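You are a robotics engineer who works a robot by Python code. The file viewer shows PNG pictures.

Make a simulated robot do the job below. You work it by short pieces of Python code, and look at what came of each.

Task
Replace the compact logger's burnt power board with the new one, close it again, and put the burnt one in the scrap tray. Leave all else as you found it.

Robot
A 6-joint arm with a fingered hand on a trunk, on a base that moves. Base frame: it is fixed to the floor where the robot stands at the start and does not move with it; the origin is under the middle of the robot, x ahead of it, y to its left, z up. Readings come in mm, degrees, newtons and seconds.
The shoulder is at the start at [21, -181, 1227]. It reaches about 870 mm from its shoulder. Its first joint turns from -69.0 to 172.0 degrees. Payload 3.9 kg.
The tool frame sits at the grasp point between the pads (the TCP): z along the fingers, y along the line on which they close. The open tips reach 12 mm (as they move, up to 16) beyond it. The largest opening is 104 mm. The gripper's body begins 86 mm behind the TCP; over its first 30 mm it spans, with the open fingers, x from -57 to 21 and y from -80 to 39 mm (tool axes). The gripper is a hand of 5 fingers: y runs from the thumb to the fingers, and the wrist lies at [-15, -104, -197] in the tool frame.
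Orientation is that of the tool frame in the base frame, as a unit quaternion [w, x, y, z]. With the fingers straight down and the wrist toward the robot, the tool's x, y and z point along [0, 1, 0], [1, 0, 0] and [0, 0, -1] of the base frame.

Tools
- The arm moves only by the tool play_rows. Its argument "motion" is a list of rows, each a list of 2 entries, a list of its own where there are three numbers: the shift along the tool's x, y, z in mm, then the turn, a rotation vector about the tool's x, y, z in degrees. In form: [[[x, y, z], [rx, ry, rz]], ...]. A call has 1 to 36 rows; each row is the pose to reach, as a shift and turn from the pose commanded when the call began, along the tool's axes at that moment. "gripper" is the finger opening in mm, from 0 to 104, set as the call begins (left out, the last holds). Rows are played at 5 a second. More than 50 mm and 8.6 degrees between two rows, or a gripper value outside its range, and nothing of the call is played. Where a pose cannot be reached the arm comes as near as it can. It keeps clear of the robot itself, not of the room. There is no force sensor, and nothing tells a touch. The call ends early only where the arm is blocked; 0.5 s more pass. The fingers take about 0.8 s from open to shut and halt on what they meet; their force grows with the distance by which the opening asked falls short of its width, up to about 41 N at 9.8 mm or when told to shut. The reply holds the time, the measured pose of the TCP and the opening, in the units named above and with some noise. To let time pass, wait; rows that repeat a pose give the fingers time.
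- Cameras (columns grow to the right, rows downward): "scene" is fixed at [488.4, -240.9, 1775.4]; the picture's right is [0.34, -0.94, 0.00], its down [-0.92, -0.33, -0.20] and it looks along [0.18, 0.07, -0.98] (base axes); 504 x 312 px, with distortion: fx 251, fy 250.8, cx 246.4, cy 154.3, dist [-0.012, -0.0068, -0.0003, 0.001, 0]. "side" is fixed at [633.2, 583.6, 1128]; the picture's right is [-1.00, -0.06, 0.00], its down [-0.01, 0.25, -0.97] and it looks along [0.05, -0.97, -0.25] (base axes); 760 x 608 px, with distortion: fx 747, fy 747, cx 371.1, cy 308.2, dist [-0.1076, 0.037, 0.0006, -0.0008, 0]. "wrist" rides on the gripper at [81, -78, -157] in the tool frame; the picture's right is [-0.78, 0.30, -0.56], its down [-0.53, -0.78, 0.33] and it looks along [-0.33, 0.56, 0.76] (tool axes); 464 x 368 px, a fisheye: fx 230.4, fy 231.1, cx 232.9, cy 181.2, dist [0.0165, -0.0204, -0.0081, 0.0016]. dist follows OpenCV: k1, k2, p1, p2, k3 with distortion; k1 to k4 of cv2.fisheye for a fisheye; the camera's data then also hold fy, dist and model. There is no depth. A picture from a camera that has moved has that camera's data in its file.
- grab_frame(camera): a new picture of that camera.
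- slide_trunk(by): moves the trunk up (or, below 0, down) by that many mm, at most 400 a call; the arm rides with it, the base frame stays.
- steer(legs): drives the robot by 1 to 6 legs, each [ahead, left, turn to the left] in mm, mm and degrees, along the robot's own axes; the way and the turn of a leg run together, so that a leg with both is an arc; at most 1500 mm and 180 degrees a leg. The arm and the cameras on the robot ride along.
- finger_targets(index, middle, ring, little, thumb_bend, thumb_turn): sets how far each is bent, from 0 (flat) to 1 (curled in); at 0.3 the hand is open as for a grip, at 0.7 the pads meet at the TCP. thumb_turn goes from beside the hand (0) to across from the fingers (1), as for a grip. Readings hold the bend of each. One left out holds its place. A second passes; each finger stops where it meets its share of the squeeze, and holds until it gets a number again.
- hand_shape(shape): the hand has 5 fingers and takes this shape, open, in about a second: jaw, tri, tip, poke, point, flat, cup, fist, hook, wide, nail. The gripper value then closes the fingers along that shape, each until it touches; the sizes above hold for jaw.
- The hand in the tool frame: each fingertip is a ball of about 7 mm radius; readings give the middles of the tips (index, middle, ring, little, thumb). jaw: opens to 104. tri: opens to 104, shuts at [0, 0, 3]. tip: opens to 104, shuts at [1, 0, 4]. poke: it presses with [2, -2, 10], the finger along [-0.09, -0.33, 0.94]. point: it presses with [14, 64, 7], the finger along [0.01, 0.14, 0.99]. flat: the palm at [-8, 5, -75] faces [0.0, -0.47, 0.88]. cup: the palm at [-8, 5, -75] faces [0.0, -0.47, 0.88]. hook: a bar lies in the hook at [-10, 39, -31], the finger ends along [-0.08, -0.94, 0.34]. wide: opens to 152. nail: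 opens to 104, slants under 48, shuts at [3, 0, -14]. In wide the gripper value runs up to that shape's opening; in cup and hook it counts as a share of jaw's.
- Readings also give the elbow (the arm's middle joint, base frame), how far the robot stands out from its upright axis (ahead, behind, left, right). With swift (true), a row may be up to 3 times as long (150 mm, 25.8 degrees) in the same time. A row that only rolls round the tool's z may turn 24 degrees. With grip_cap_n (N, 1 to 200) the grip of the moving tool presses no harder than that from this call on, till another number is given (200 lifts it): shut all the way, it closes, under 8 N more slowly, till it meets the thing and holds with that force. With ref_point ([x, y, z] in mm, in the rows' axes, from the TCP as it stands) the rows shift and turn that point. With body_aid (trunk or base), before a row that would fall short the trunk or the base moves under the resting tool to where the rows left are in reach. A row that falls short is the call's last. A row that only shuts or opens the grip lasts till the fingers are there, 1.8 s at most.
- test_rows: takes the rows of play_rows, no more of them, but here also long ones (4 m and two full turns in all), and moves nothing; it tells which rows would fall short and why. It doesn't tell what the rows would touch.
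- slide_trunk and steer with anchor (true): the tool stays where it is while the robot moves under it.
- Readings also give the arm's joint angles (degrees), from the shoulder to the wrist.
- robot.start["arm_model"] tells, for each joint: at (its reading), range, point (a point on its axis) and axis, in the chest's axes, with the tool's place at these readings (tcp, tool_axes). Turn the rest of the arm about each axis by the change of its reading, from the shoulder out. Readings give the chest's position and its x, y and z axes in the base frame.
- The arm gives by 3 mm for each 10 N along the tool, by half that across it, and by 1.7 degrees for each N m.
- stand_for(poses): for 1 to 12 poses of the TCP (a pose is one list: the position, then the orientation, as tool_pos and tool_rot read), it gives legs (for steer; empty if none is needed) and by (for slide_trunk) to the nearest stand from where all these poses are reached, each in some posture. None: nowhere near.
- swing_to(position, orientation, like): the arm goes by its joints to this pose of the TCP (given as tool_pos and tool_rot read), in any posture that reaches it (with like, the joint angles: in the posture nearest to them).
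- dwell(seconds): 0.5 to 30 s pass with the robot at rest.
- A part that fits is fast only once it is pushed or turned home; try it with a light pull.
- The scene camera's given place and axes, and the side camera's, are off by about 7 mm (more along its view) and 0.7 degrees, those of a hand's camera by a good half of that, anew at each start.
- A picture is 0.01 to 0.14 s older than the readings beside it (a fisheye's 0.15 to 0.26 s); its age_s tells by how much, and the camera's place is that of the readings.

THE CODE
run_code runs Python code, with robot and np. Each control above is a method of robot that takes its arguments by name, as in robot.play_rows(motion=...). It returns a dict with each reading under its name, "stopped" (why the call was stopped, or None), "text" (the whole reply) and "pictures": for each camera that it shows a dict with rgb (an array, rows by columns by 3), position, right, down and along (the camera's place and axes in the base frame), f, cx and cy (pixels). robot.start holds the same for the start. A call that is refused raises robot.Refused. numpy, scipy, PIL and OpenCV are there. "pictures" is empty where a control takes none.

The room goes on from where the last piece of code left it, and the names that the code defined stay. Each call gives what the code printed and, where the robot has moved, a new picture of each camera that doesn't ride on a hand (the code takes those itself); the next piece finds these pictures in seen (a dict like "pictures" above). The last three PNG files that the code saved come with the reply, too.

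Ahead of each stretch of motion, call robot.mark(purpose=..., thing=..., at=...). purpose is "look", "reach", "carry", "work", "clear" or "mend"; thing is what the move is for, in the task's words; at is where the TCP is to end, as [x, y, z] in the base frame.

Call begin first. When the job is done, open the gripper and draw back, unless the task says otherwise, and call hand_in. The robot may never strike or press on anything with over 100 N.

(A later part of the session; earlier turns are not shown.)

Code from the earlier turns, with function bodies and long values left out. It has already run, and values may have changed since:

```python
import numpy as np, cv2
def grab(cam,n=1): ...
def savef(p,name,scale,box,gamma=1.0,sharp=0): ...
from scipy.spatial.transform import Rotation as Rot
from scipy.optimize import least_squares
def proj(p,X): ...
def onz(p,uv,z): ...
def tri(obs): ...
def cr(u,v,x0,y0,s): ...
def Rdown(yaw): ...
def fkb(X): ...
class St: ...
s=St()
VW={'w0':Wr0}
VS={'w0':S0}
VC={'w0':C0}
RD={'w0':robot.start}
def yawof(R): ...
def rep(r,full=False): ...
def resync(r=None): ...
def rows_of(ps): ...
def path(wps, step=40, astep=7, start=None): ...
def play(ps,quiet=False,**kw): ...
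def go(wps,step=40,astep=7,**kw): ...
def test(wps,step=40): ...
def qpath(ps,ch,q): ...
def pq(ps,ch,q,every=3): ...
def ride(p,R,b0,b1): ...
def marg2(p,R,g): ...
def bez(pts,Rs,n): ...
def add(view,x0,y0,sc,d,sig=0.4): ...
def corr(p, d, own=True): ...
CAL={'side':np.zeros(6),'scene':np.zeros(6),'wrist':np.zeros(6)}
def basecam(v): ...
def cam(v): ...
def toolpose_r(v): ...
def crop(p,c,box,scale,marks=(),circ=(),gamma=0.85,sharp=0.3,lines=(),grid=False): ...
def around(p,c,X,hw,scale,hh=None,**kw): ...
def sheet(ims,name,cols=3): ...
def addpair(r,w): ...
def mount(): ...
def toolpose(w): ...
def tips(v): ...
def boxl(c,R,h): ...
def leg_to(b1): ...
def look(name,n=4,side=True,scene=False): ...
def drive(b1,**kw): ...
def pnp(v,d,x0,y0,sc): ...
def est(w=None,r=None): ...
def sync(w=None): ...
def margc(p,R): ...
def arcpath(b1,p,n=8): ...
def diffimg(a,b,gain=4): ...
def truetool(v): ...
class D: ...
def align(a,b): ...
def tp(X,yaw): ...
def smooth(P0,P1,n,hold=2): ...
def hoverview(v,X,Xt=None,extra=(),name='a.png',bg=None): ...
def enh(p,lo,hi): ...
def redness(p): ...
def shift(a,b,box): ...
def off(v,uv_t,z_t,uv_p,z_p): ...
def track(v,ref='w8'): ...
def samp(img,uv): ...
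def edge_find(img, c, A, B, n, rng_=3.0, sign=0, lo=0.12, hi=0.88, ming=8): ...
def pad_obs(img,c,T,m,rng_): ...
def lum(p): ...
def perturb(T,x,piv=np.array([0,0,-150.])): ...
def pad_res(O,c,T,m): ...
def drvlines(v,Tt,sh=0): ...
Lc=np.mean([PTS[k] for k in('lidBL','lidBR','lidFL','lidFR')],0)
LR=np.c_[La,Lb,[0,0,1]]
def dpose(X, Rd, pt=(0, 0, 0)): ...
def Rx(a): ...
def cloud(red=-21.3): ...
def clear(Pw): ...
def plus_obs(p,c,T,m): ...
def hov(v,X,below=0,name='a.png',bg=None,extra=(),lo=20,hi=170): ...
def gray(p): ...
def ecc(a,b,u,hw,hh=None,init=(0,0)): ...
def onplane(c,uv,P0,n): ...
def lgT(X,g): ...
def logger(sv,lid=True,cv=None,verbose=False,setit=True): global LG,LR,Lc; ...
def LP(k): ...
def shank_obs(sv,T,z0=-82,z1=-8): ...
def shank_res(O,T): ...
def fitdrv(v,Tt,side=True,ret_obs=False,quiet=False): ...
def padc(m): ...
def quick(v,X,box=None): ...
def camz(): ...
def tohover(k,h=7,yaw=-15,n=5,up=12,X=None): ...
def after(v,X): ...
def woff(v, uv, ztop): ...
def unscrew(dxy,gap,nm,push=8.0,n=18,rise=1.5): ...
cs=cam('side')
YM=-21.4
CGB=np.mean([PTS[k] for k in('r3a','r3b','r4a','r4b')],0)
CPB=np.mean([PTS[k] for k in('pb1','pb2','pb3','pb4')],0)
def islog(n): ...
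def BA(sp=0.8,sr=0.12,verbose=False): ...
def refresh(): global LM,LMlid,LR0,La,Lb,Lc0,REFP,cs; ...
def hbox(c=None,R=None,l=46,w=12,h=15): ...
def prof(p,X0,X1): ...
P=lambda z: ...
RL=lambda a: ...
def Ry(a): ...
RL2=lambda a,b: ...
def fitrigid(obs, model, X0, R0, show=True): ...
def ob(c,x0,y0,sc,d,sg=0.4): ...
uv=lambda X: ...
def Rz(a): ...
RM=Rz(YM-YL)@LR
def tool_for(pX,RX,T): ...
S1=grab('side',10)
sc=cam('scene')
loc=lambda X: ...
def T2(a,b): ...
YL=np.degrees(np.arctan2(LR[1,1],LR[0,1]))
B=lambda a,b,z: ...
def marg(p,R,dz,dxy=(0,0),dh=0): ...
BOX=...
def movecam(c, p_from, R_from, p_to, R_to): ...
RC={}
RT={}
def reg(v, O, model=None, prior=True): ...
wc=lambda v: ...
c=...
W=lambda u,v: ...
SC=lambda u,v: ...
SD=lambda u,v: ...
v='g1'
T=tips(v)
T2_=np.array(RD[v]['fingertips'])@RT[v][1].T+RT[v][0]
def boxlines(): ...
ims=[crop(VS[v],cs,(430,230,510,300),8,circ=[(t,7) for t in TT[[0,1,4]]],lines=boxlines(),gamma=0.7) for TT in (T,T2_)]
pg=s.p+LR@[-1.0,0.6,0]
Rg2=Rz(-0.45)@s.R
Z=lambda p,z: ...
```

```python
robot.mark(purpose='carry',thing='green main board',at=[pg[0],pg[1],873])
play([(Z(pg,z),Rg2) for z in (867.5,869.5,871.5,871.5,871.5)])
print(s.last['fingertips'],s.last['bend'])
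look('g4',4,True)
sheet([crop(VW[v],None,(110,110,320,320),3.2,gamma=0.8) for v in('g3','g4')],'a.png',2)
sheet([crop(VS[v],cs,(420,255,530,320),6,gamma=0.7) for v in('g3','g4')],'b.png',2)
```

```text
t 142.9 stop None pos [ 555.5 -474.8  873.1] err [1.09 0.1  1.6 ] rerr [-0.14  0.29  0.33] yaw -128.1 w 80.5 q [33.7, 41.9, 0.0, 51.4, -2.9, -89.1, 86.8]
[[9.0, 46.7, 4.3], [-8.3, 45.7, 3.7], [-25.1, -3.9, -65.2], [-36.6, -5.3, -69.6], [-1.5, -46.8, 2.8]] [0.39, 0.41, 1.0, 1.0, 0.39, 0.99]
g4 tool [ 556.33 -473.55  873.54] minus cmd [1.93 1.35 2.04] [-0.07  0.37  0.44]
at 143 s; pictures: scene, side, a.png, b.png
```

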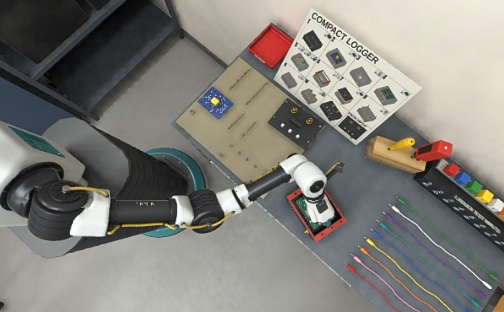

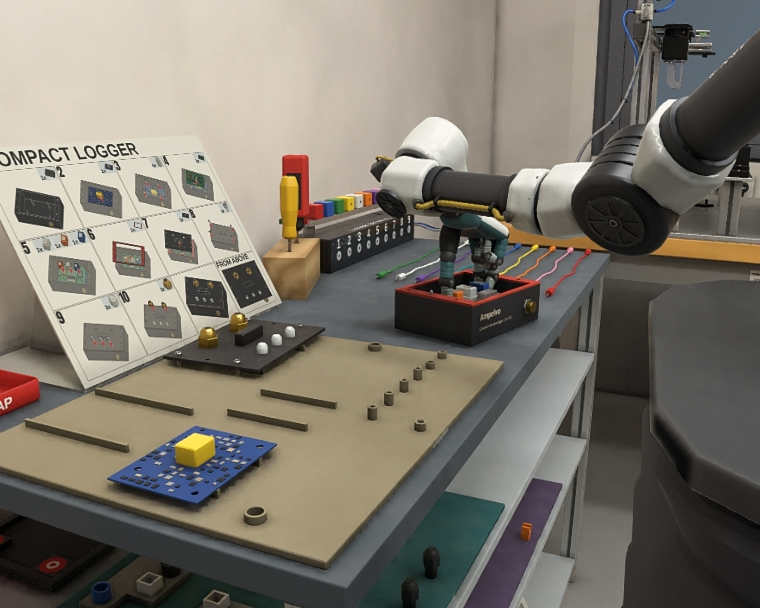

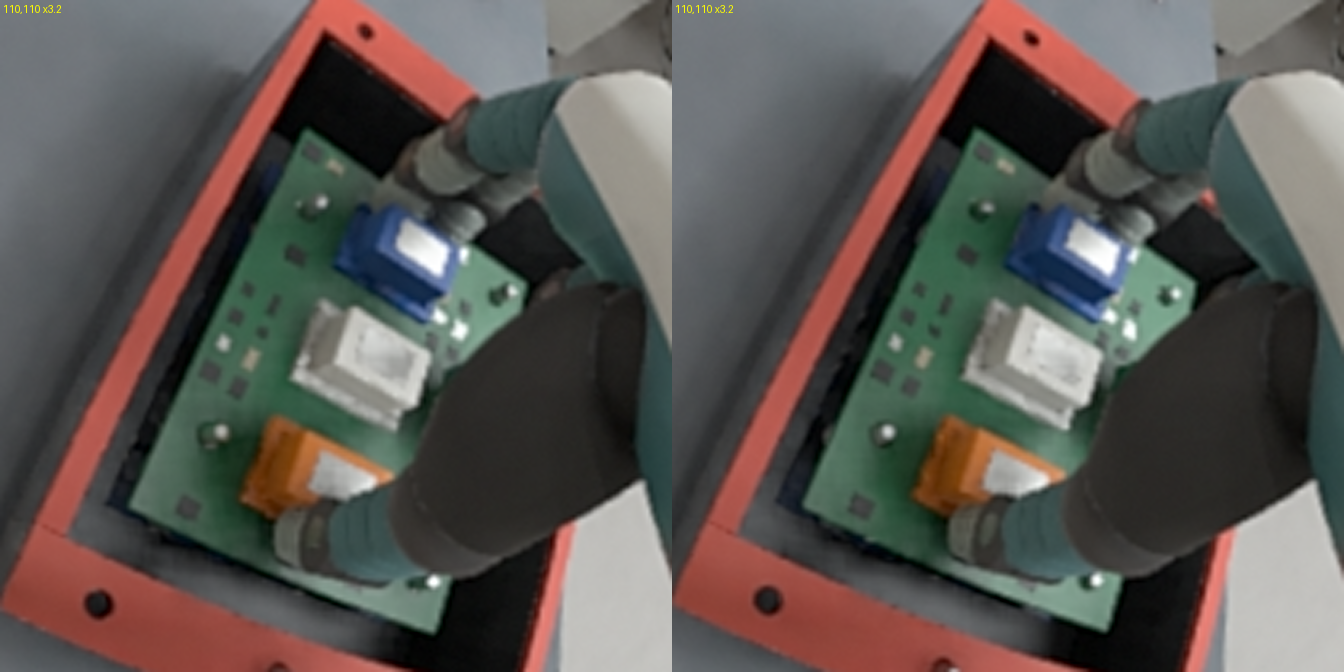

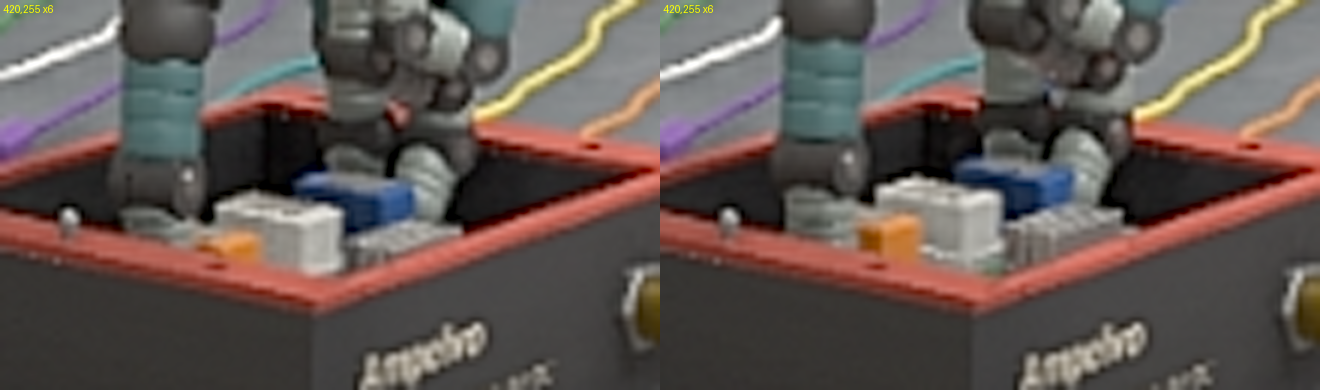

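```python
Rm=Rz(YM-YL)@Rg2
pm=CGB+Rz(YM-YL)@LR@[0,4.6,0]; pm[2]=854
up=[(Z(pg,z),Rg2) for z in (874,878,885,897)]
p0=Z(pg,897)
ps=up+bez([p0,p0+[0,0,45],p0+[25,45,50],pm+[-25,-45,85],pm+[0,0,45],pm],[Rg2,Rm],16)
r=s.last; ch=(np.array(r['chest position']),np.array(r['chest axes']).T); q=np.array(r['joint angles'])
pq(ps,ch,q,3)
t=robot.test_rows(motion=rows_of(ps))['text']; print(t[:200])
if 'every row' in t:
    robot.mark(purpose='carry',thing='green main board',at=Z(pm,848).round(1).tolist())
    play(ps+[ps[-1]])
    print(s.last['fingertips'])
    look('g5',4,True,True)
    around(VS['g5'],cs,CGB+[0,0,25],100,6,60,gamma=0.8).save('a.png')
    crop(VW['g5'],None,(90,90,330,330),4,gamma=0.8).save('b.png')
    around(VC['g5'],cam('scene'),Lc+[0,0,-25],32,18,32,gamma=0.6).save('c.png')
```

```text
0 [ 554. -475.  874.] -128 [ 34.  42.  50.  -3. -88.  87.] 27 [ 427. -132. 1058.]
3 [ 554. -475.  897.] -128 [ 34.  43.  53.  -2. -91.  86.] 24 [ 423. -136. 1062.]
6 [ 562. -462.  921.] -126 [ 32.  44.  61.   0. -97.  85.] 18 [ 411. -138. 1061.]
9 [ 607. -386.  935.] -123 [  29.   38.   78.   -4. -108.   86.] 7 [ 418. -112. 1031.]
11 [ 661. -296.  932.] -120 [  30.   24.   85.  -17. -115.   84.] 0 [461. -54. 998.]
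12 [ 689. -249.  926.] -119 [  31.   16.   85.  -26. -115.   83.] -4 [486. -15. 987.]
13 [ 715. -206.  917.] -118 [  32.    9.   84.  -33. -115.   83.] 0 [505.  24. 981.]
14 [ 736. -171.  907.] -116 [  32.    3.   82.  -38. -113.   83.] 2 [518.  55. 979.]
15 [ 751. -146.  896.] -115 [  32.   -1.   80.  -41. -111.   84.] 4 [525.  78. 979.]
18 [ 767. -118.  862.] -112 [  30.   -6.   76.  -44. -106.   87.] 9 [524. 104. 975.]
19 [ 767. -117.  854.] -112 [  30.   -6.   75.  -43. -105.   87.] 10 [521. 105. 973.]
would fall short: row 13, 14 (row 13: joint 5 at its end (1 is at the shoulder); short by 56.0 mm and 2.0 degrees; another posture of the arm reaches the last pose; with body_aid the robot looks for a
at 143 s; pictures: scene, side
```

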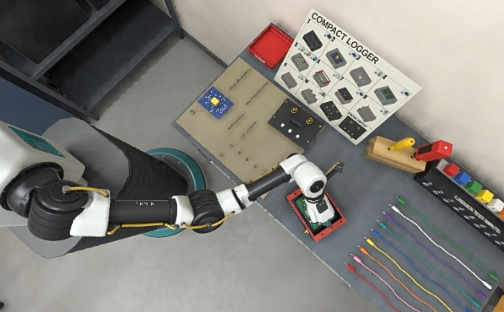

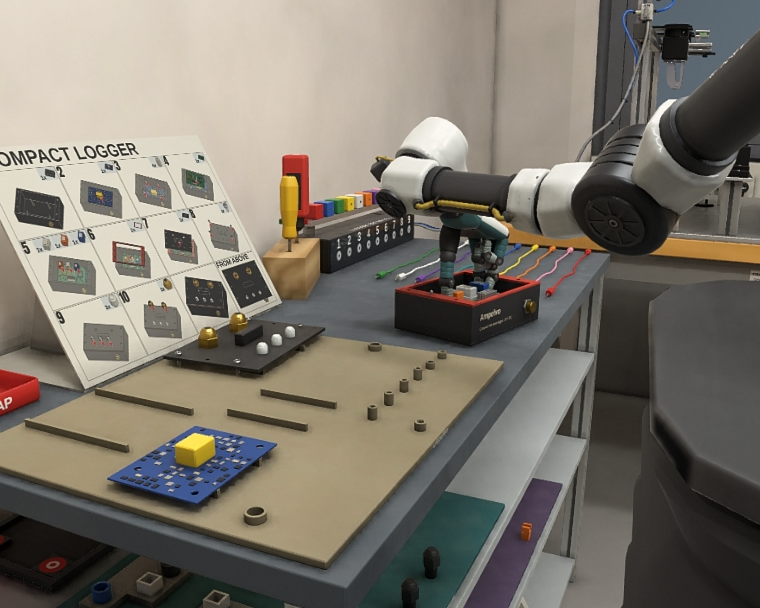

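```python
dy=YM-(YL-90)
Rm=Rz(dy)@Rg2
pm=CGB+Rz(dy)@LR@[0,4.6,0]; pm[2]=854
up=[(Z(pg,z),Rg2) for z in (874,878,885,897)]
p0=Z(pg,897)
pos=bez([p0,p0+[0,0,50],p0+[25,45,50],pm+[-25,-45,85],pm+[0,0,45],pm],[Rg2,Rm],20)
# hold the turn back till the board is over the rim
def turn(pos,R0,R1,i0,i1):
    rv=Rot.from_matrix(R1@R0.T).as_rotvec(); out=[]
    for i,(p,_) in enumerate(pos):
        t=np.clip((i+1-i0)/(i1-i0),0,1); t=0.8*t+0.2*t*t*(3-2*t)
        out.append((p,Rot.from_rotvec(rv*t).as_matrix()@R0))
    return out
ps=up+turn(pos,Rg2,Rm,2,18)
pq(ps,ch,q,3)
t=robot.test_rows(motion=rows_of(ps))['text']; print(t[:200])
if 'every row' in t:
    robot.mark(purpose='carry',thing='green main board',at=Z(pm,848).round(1).tolist())
    play(ps+[ps[-1]])
    print(s.last['fingertips'])
    look('g5',4,True,True)
    around(VS['g5'],cs,CGB+[0,0,25],100,6,60,gamma=0.8).save('a.png')
    crop(VW['g5'],None,(90,90,330,330),4,gamma=0.8).save('b.png')
    around(VC['g5'],cam('scene'),Lc+[0,0,-25],32,18,32,gamma=0.6).save('c.png')
```

```text
0 [ 554. -475.  874.] -128 [ 34.  42.  50.  -3. -88.  87.] 27 [ 427. -132. 1058.]
3 [ 554. -475.  897.] -128 [ 34.  43.  53.  -2. -91.  86.] 24 [ 423. -136. 1062.]
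6 [ 558. -468.  918.] -123 [ 30.  46.  62.   2. -94.  83.] 21 [ 402. -141. 1061.]
9 [ 582. -426.  934.] -104 [ 17.  51.  83.  13. -94.  77.] 21 [ 347. -145. 1055.]
12 [ 637. -332.  936.] -82 [ 12.  45. 102.  12. -95.  67.] 20 [ 337. -120. 1025.]
15 [ 703. -218.  921.] -61 [ 14.  25. 110.  -1. -95.  44.] 20 [389. -35. 963.]
18 [ 748. -140.  896.] -40 [ 15.  12. 110.  -3. -89.  23.] 26 [416.  33. 940.]
21 [ 764. -114.  868.] -22 [ 13.  11. 109.   7. -83.   8.] 32 [406.  36. 937.]
23 [ 765. -111.  854.] -22 [ 12.  11. 107.   6. -80.   8.] 34 [404.  43. 934.]
every row is in reach
fingertips at the last pose, as now bent (base frame): [[812.0, -120.0, 851.0], [803.0, -136.0, 851.0], [752.0, -132.0, 920.0], [746.0, -143.0, 925.0], [721.0, -94.0, 852.0]]
t 148.9 stop None pos [ 766.4 -110.4  854.3] err [1.61 0.99 0.3 ] rerr [-0.19  0.28 -0.01] yaw -21.9 w 80.3 q [12.3, 9.8, 0.0, 107.7, 5.3, -81.5, 7.6]
[[9.0, 46.7, 4.3], [-9.5, 46.3, 3.7], [-25.1, -3.9, -65.2], [-36.6, -5.3, -69.6], [-0.3, -45.9, 4.4]]
g5 tool [ 766.04 -110.6   854.16] minus cmd [1.25 0.79 0.16] [-0.21  0.31 -0.03]
crop 181 322 6
crop 282 176 18
at 149 s; pictures: scene, side, a.png, b.png, c.png
```

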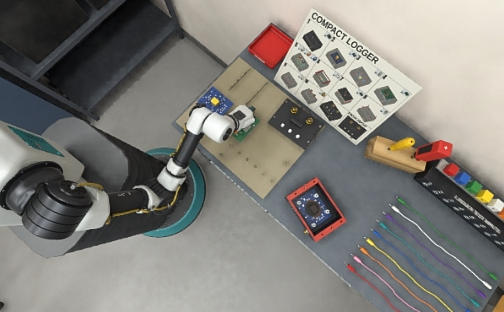

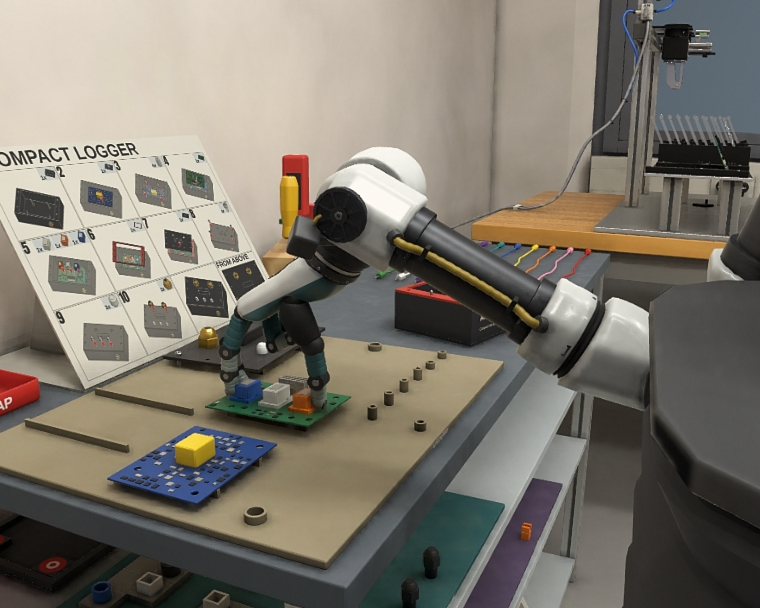

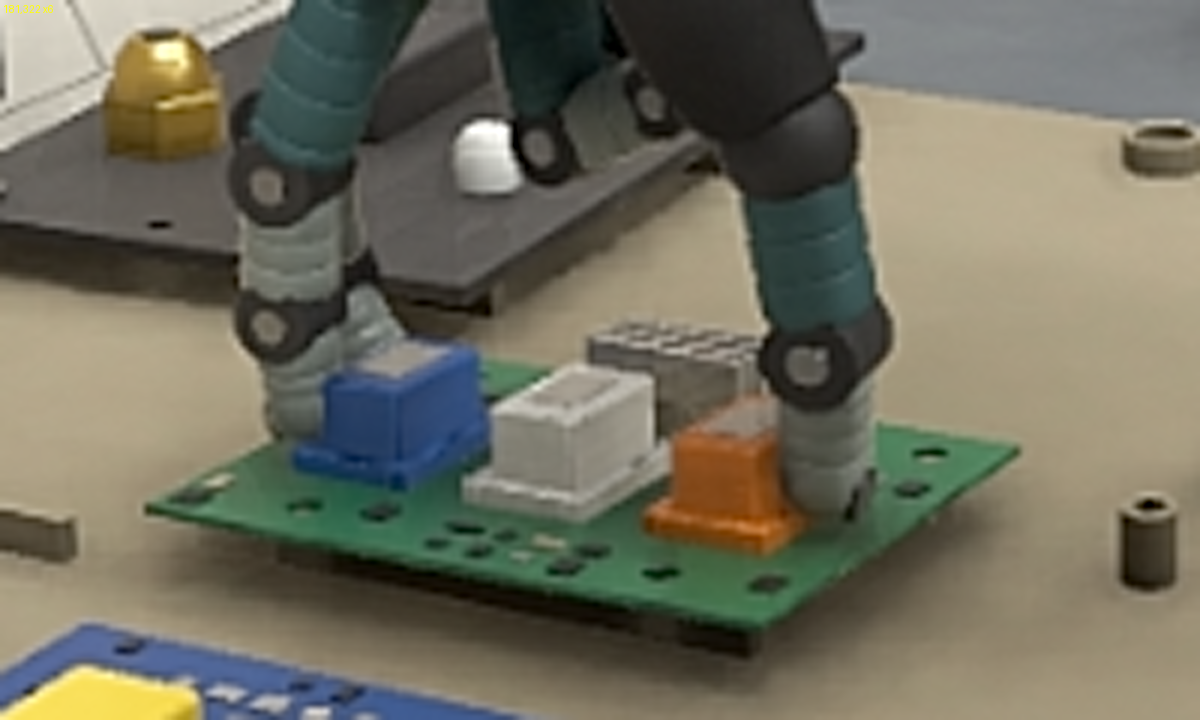

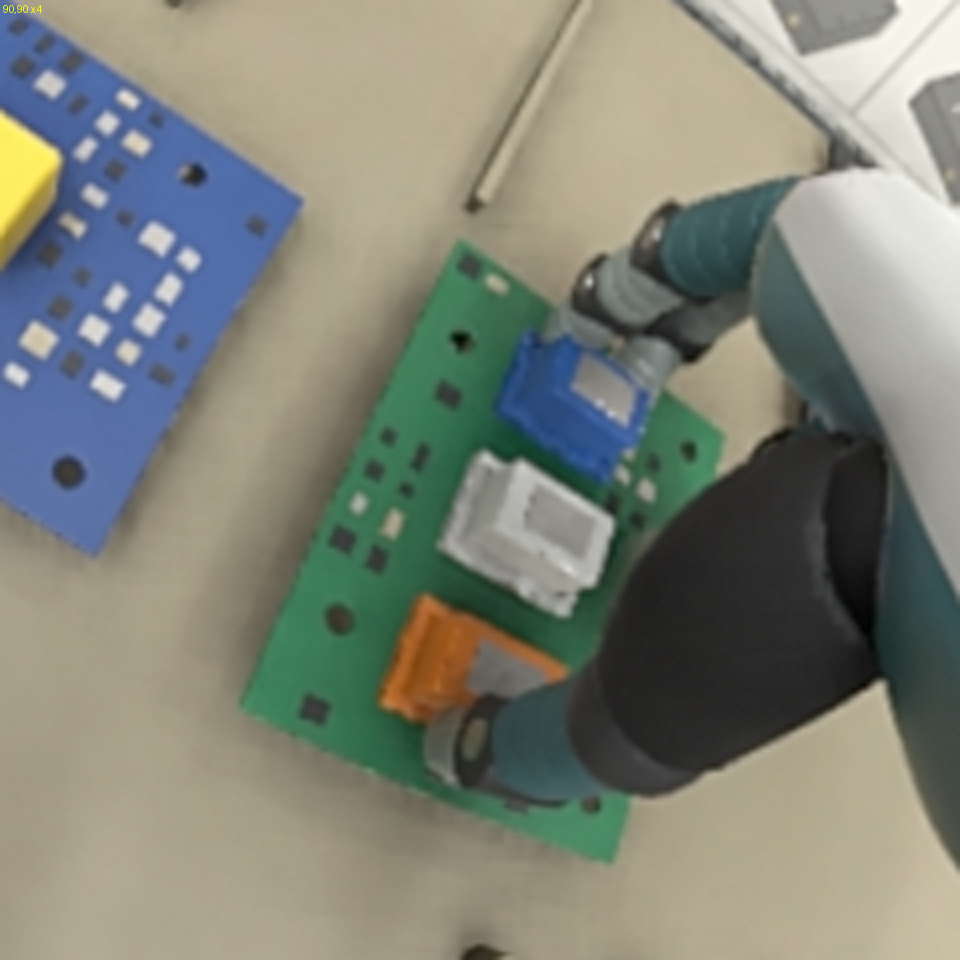

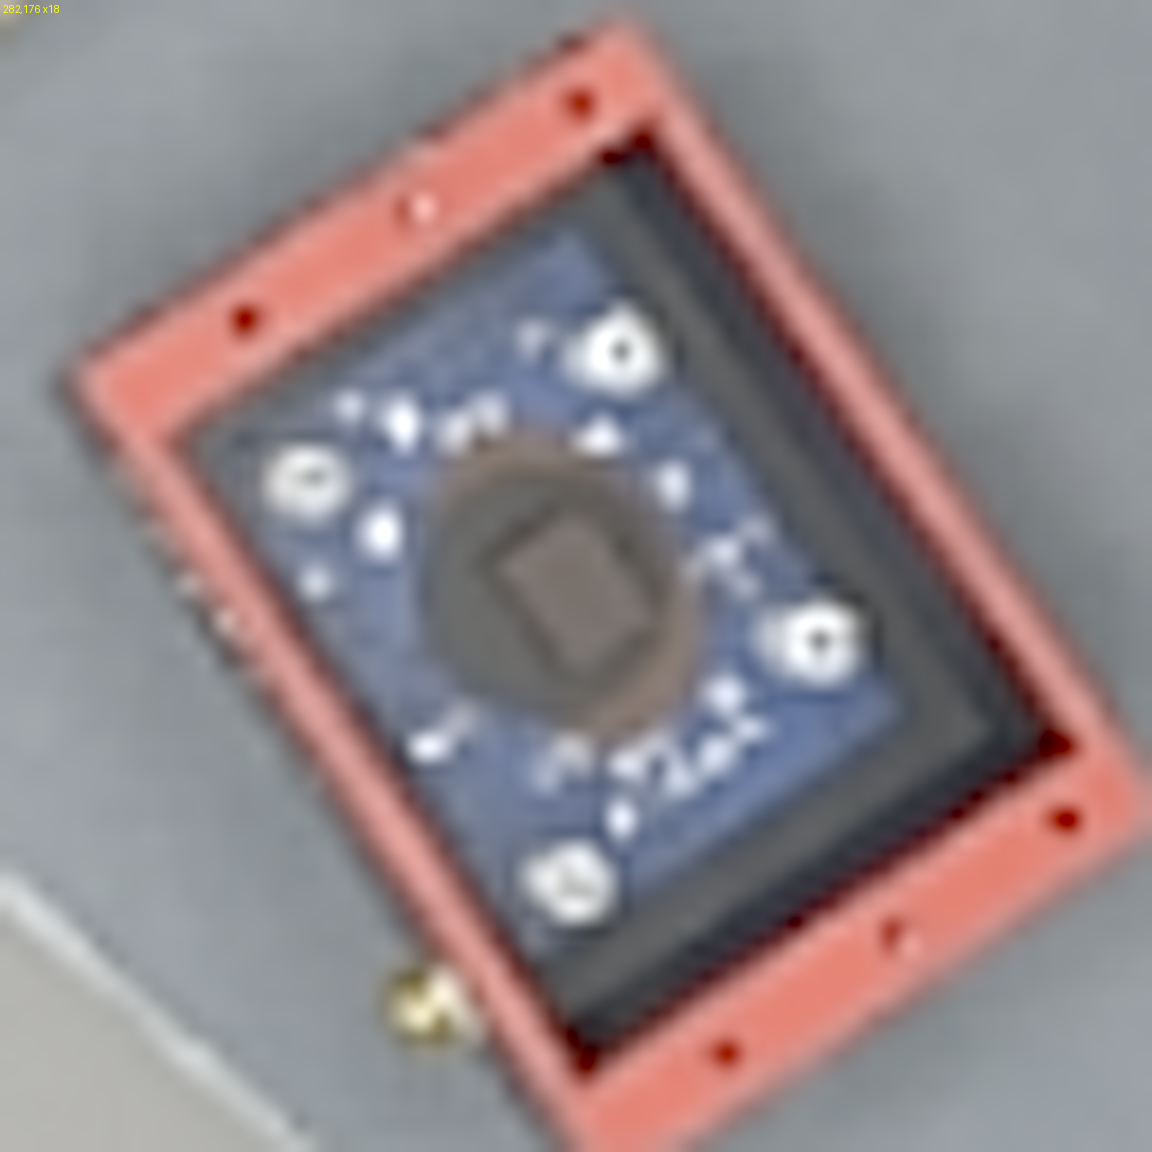

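```python
p0=s.p.copy(); R1=s.R.copy()
robot.mark(purpose='carry',thing='green main board',at=Z(p0,848).round(1).tolist())
play([(Z(p0,z),R1) for z in (850.5,848,847.2)])
robot.mark(purpose='clear',thing='green main board',at=Z(p0,885).round(1).tolist())
look('g6',2,True)
play([(Z(p0,z),R1) for z in (847.2,849,860,885)],gripper=92)
look('g7',5,True,True)
sheet([around(VS[v],cs,CGB+[0,0,15],100,6,45,gamma=0.8) for v in('g6','g7')],'a.png',1)
C2=grab('scene',12)
crop(C2,cam('scene'),(292,185,340,233),24,gamma=1.3,sharp=0.6).save('b.png')
savef(VW['g7'],'c.png',4,(10,40,260,310),sharp=0.4)
```

```text
t 149.9 stop None pos [ 766.7 -109.6  851.7] err [1.91 1.79 4.5 ] rerr [-0.51 -0.07 -0.01] yaw -21.9 w 80.1 q [11.9, 9.8, 0.0, 107.3, 5.1, -80.2, 7.5]
g6 tool [ 765.96 -110.24  851.79] minus cmd [1.17 1.15 4.59] [-0.53 -0.13  0.02]
t 151.9 stop None pos [ 764.5 -109.4  886.7] err [-0.29  1.99  1.7 ] rerr [-0.19  0.28 -0.01] yaw -21.9 w 93.8 q [14.4, 10.5, 0.0, 111.3, 6.0, -87.2, 8.0]
g7 tool [ 764.18 -108.52  886.76] minus cmd [-0.61  2.87  1.76] [-0.28  0.23 -0.03]
crop 181 346 6
crop 181 346 6
at 152 s; pictures: scene, side, a.png, b.png, c.png
```

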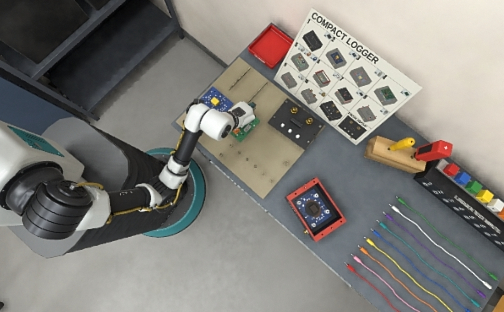

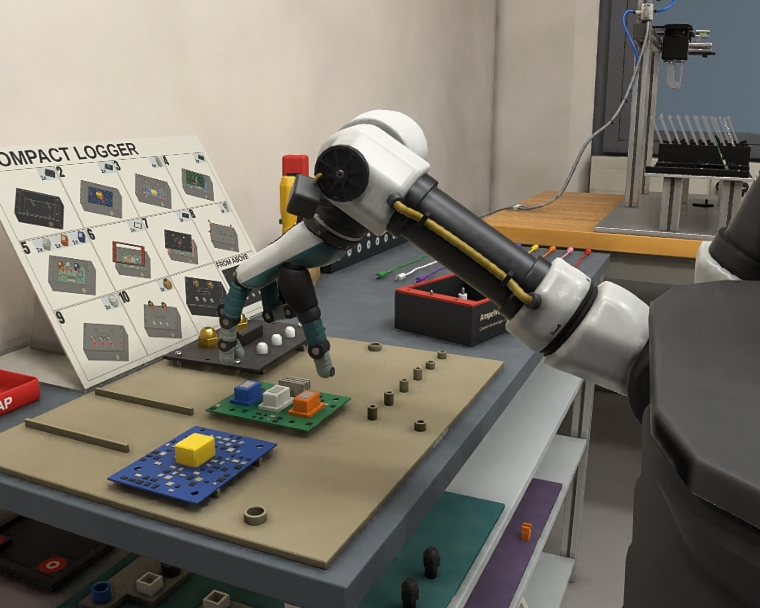

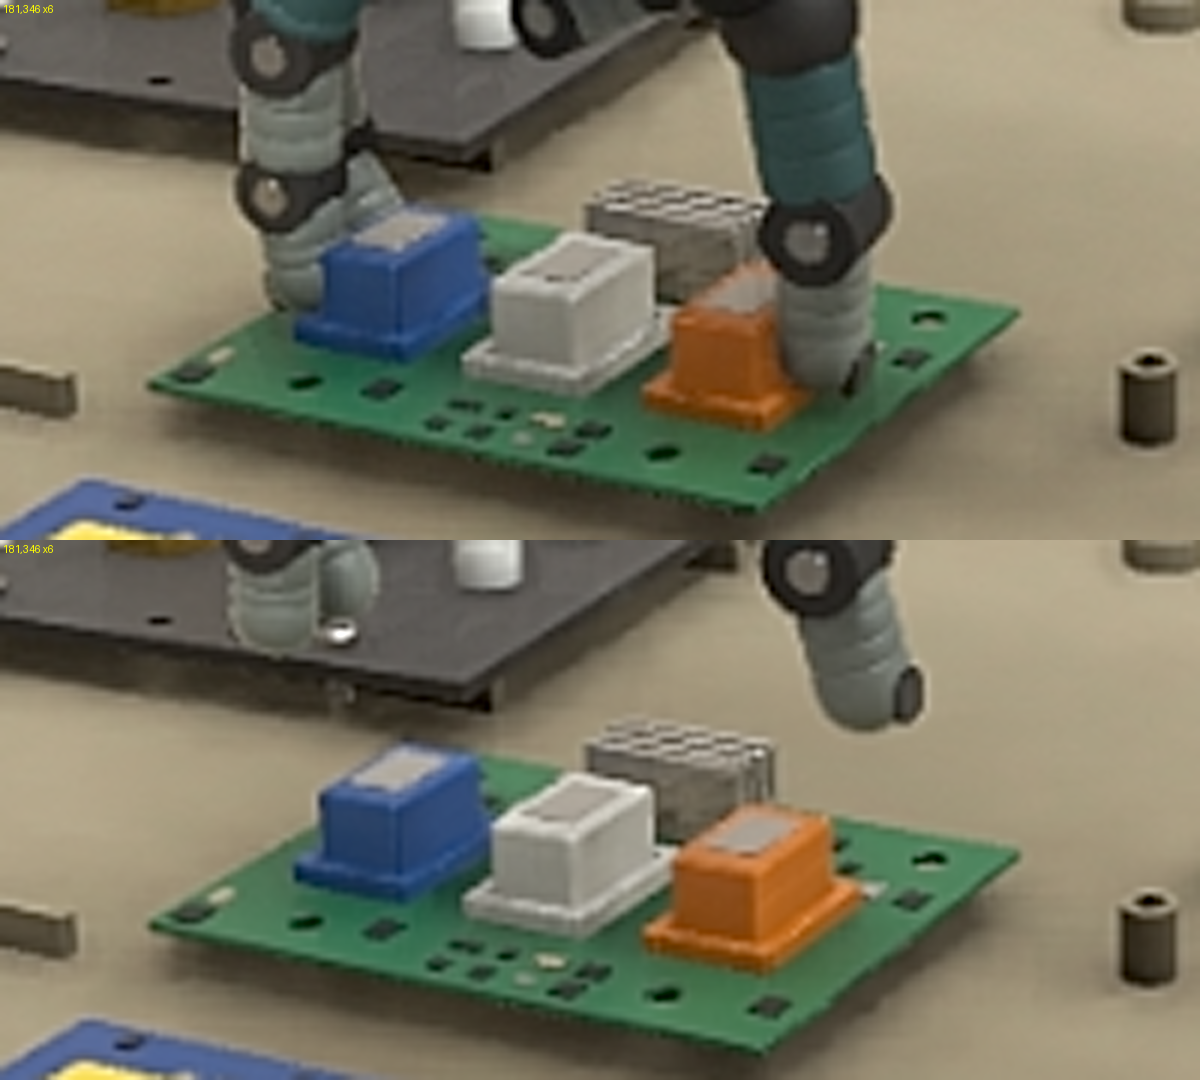

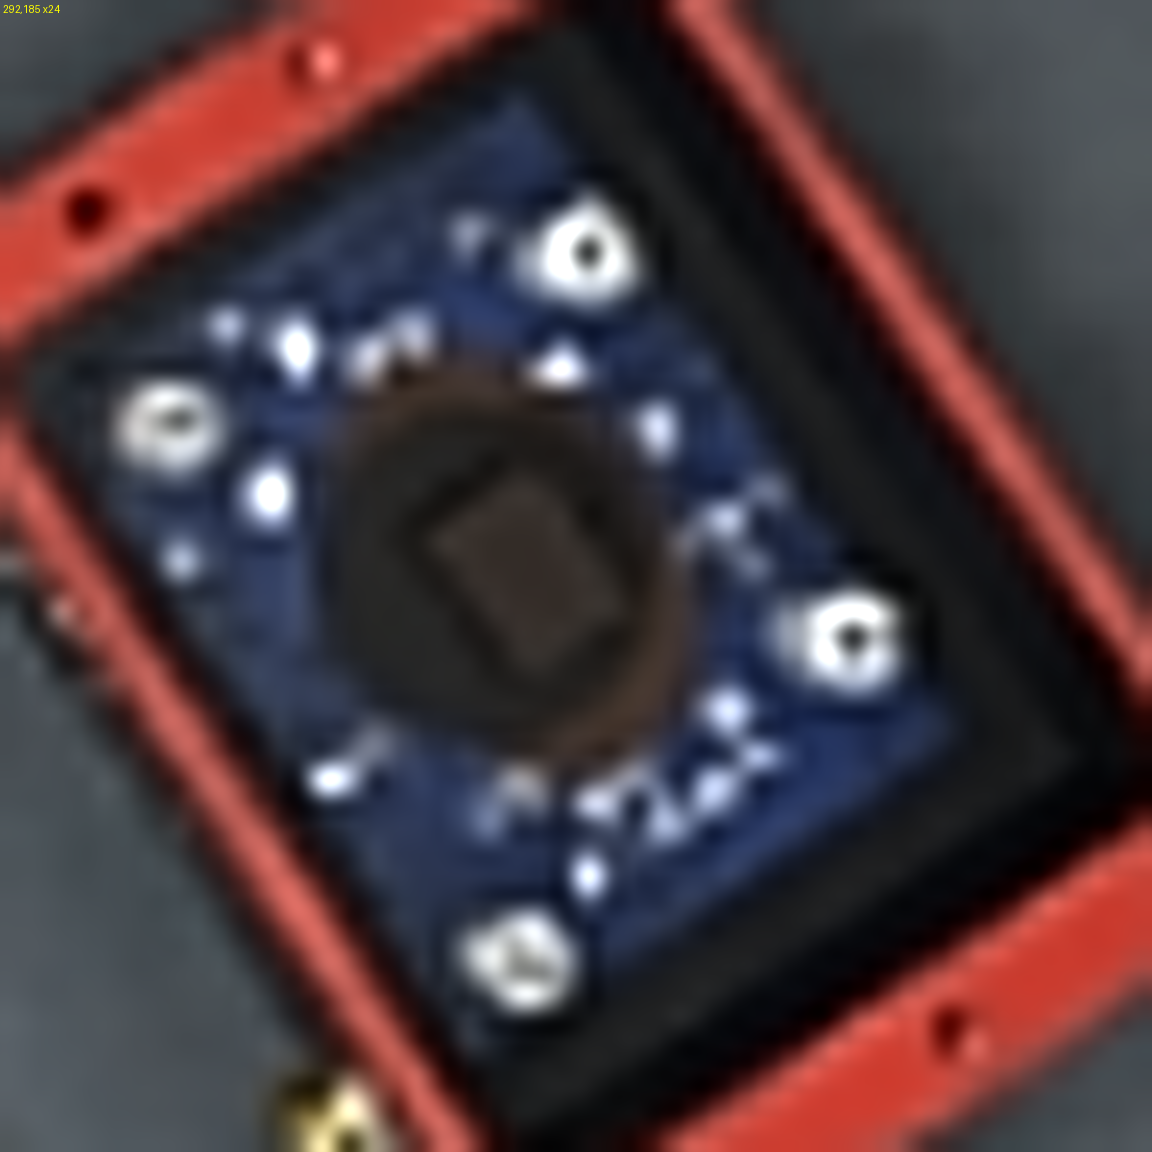

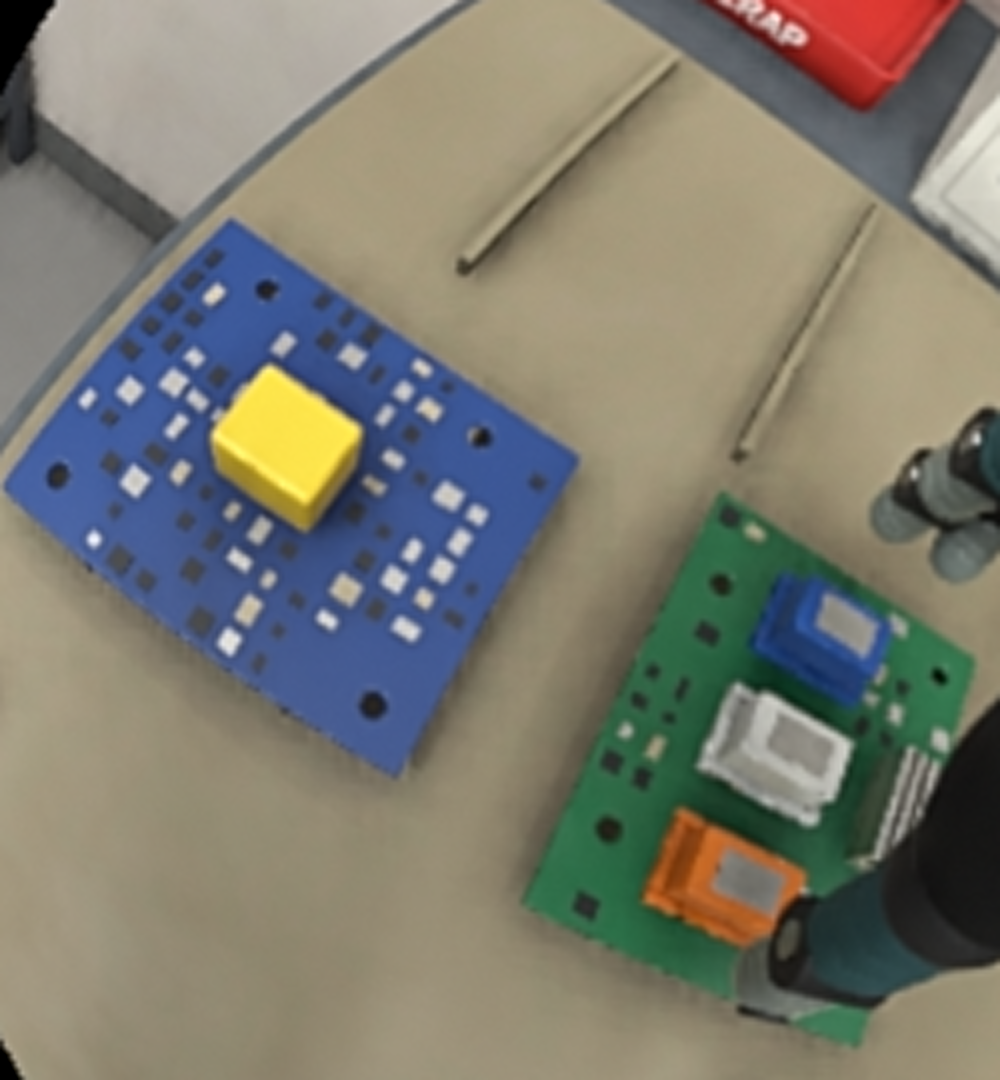

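```python
crop(S1,cs,(100,415,285,510),7,gamma=0.8).save('a.png')
crop(VW['g7'],None,(5,85,165,245),7.5,gamma=0.8,sharp=0.5).save('b.png')
for z in (855,858): print(z,[loc(onz(sc,SC(*b),z)[0])[:2].tolist() for b in [(170,425),(525,960),(588,252),(852,638)]])
for z in (850,853): print(z,[loc(onz(sc,SC(*b),z)[0])[:2].tolist() for b in [(522,465),(420,540),(535,680),(635,605)]])
for z in (832,835,838): print(z,[loc(onz(sc,SC(*b),z)[0])[:2].tolist() for b in [(520,92),(962,728),(480,1062)]])
```

```text
855 [[47.2, -34.9], [-45.1, -34.4], [34.9, 33.1], [-32.8, 33.7]]
858 [[47.5, -35.4], [-44.5, -34.9], [35.2, 32.3], [-32.2, 32.9]]
850 [[13.6, 7.6], [12.6, -11.8], [-13.5, -8.9], [-12.4, 10.1]]
853 [[14.0, 6.9], [13.0, -12.4], [-13.0, -9.5], [-11.9, 9.4]]
832 [[58.1, 43.9], [-57.0, 45.7], [-58.3, -44.7]]
835 [[58.4, 43.2], [-56.3, 45.0], [-57.7, -45.2]]
838 [[58.6, 42.4], [-55.7, 44.2], [-57.1, -45.6]]
at 152 s; pictures: a.png, b.png
```

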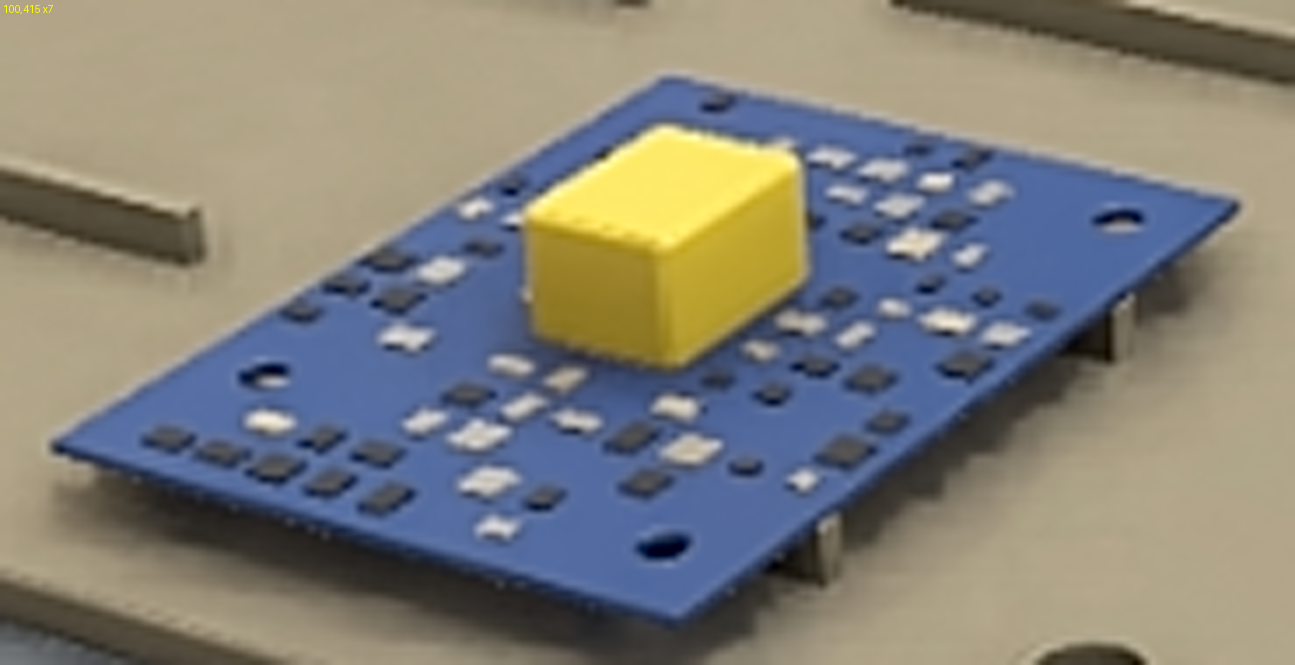

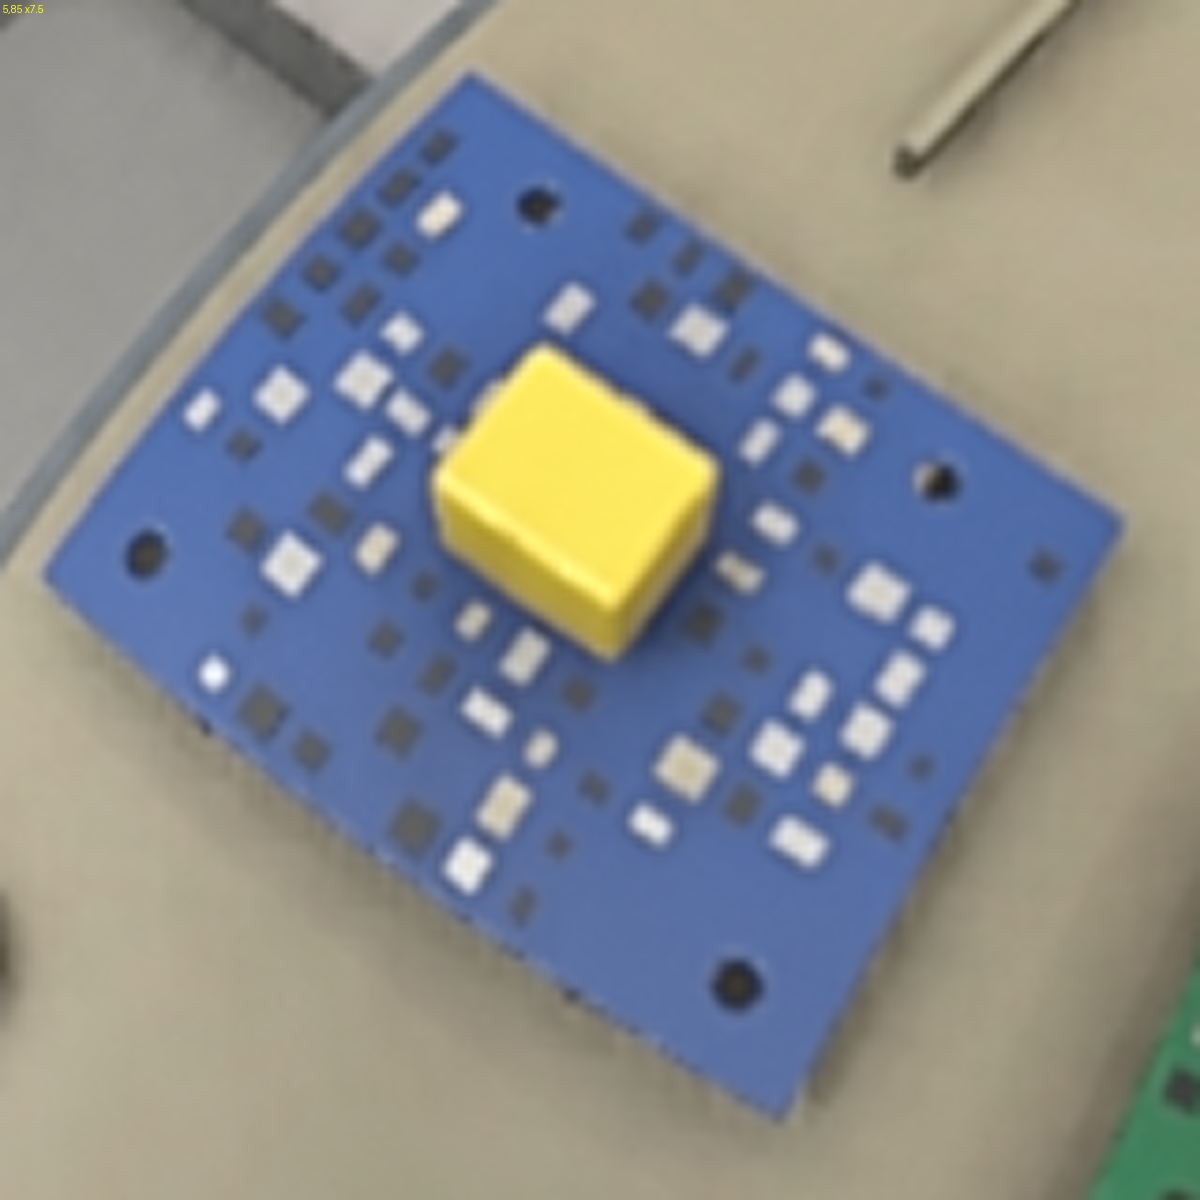

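```python
c=wc('g7'); A_=lambda u,v:cr(u,v,100,415,7); B_=lambda u,v:cr(u,v,5,85,7.5)
F={'BL':((48,441),(470,69)),'FL':((683,619),(41,574)),'FR':((1242,201),(787,1124)),'BR':((667,73),(1128,520)),
'hBL':((265,374),(538,205)),'hFL':((664,545),(146,554)),'hFR':((1119,218),(737,984)),
'tBL':((524,212),(544,343)),'tFL':((664,246),(432,479)),'tFR':((802,153),(612,605)),'tBR':((664,122),(721,468)),'bFL':((672,370),(445,535)),'bFR':((810,277),(610,662))}
NB={}
for k,(a,b) in F.items():
    X,e=tri([(cs,A_(*a)),(c,B_(*b))]); NB[k]=X; print(k,X.round(1),((X-CPB)@RM).round(1),e.round(1))
NB['hBR']=onz(c,B_(937,482),np.mean([NB[k][2] for k in('hBL','hFL','hFR')]))[0]; print(((NB['hBR']-CPB)@RM).round(1))
```

```text
BL [876.6  54.8 838.8] [58.9 43.3  1.2] [-0.1 -0.1 -0.   0.1]
FL [792.2  87.7 838.5] [ 59.  -47.3   1. ] [-0.2 -0.1 -0.   0.2]
FR [749.9 -21.4 837.8] [-58.1 -47.1   0.2] [ 0.9  0.1  0.  -0.8]
BR [834.3 -54.  838.2] [-57.8  43.4   0.7] [ 0.2  0.1  0.  -0.2]
hBL [857.4  36.5 838.9] [34.9 32.1  1.4] [-0.2 -0.1 -0.1  0.3]
hFL [798.2  72.9 838.9] [ 47.4 -36.3   1.4] [ 0.2  0.1  0.  -0.3]
hFR [764.4 -13.6 838.6] [-45.5 -36.4   1.1] [ 0.5  0.1  0.  -0.5]
tBL [828.   25.5 855.8] [14.   8.6 18.3] [-0.2 -0.1 -0.   0.2]
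tFL [808.4  33.5 855.9] [ 14.4 -12.5  18.3] [ 0.1  0.1  0.  -0.2]
tFR [798.5   8.4 856.5] [-12.7 -12.7  19. ] [ 0.1  0.   0.  -0.1]
tBR [818.   -0.  856.1] [-13.4   8.6  18.6] [ 0.1  0.1  0.  -0.1]
bFL [808.9  33.2 839.8] [ 14.3 -12.    2.3] [-0.1 -0.1 -0.   0.2]
bFR [798.4   8.5 840.1] [-12.6 -12.8   2.5] [ 0.2  0.1  0.  -0.3]
[-33.8  31.8   1.3]
at 152 s; pictures: none, as the robot has not moved
```

```python
PB={'BL':[58.5,45.3,0],'FL':[58.5,-45.3,0],'FR':[-58.5,-45.3,0],'BR':[-58.5,45.3,0],'hBL':[34.4,34,0],'hBR':[-34.4,34,0],'hFL':[46.4,-34.3,0],'hFR':[-46.4,-34.3,0],
 'tBL':[13.5,10.5,17.5],'tFL':[13.5,-10.5,17.5],'tFR':[-13.5,-10.5,17.5],'tBR':[-13.5,10.5,17.5]}
PNEW=CPB+RM@[0.6,-2.0,1.1]; print(PNEW)
Rp=Rdown(YL)@Rx(-2)
pe=B(0.5,-0.5,897)
p0=s.p.copy()
ps=bez([p0,p0+[-5,-15,55],pe+[30,60,50],pe+[0,0,30],pe],[s.R,Rp],16)
r=s.last; ch=(np.array(r['chest position']),np.array(r['chest axes']).T); q=np.array(r['joint angles'])
pq(ps+[(B(0,0,846),Rp)],ch,q,3)
t=robot.test_rows(motion=rows_of(ps))['text']; print(t[:200])
if 'every row' in t:
    robot.mark(purpose='reach',thing='burnt power board',at=B(0.5,-0.5,847).round(1).tolist())
    play(ps+[ps[-1]]*2,gripper=36)
    print(s.last['fingertips'])
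    look('p1',5,True,False)
    crop(VW['p1'],None,(85,105,325,335),5,gamma=0.65).save('a.png')
    around(VS['p1'],cs,Lc+[0,0,10],85,7,50,gamma=0.7).save('b.png')
```

```text
[813.21  16.88 838.64]
0 [ 763. -116.  893.] -22 [ 14.  13. 111.   8. -87.  10.] 28 [413.  28. 941.]
3 [ 728. -175.  919.] -25 [ 11.  31. 115.  22. -85.  20.] 29 [360. -56. 974.]
6 [ 654. -297.  933.] -29 [ -6.  68. 109.  50. -57.  32.] -31 [ 265. -169. 1121.]
7 [ 628. -340.  933.] -30 [-22.  88. 105.  61. -35.  39.] -55 [ 267. -195. 1228.]
8 [ 605. -378.  932.] -31 [-11.  76.  99.  65. -45.  24.] -73 [ 259. -183. 1166.]
9 [ 586. -410.  928.] -32 [-27.  93.  93.  75. -25.  28.] -61 [ 279. -198. 1250.]
10 [ 572. -434.  924.] -34 [-13.  79.  87.  72. -38.  17.] -51 [ 259. -186. 1179.]
11 [ 562. -451.  918.] -35 [ -6.  75.  82.  71. -43.  11.] -47 [ 266. -183. 1158.]
12 [ 556. -462.  912.] -36 [-30.  91.  80.  85. -21.  17.] -13 [ 273. -197. 1239.]
13 [ 553. -468.  907.] -37 [-30.  92.  77.  90. -21.  13.] -2 [ 275. -197. 1242.]
15 [ 551. -471.  897.] -38 [-40.  98.  76.  98. -12.  14.] 26 [ 297. -201. 1263.]
16 [ 551. -471.  846.] -38 [-66. 110.  70.  85.  12.  46.] -36 [ 362. -203. 1264.]
would fall short: row 7, 8, 9, 10, 11, 12, 13, 14, 15, 16 (row 7: the arm can't take that pose from this posture; short by 11.0 mm and 0.0 degrees; another posture of the arm reaches the last pose; wi
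at 152 s; pictures: scene, side
```

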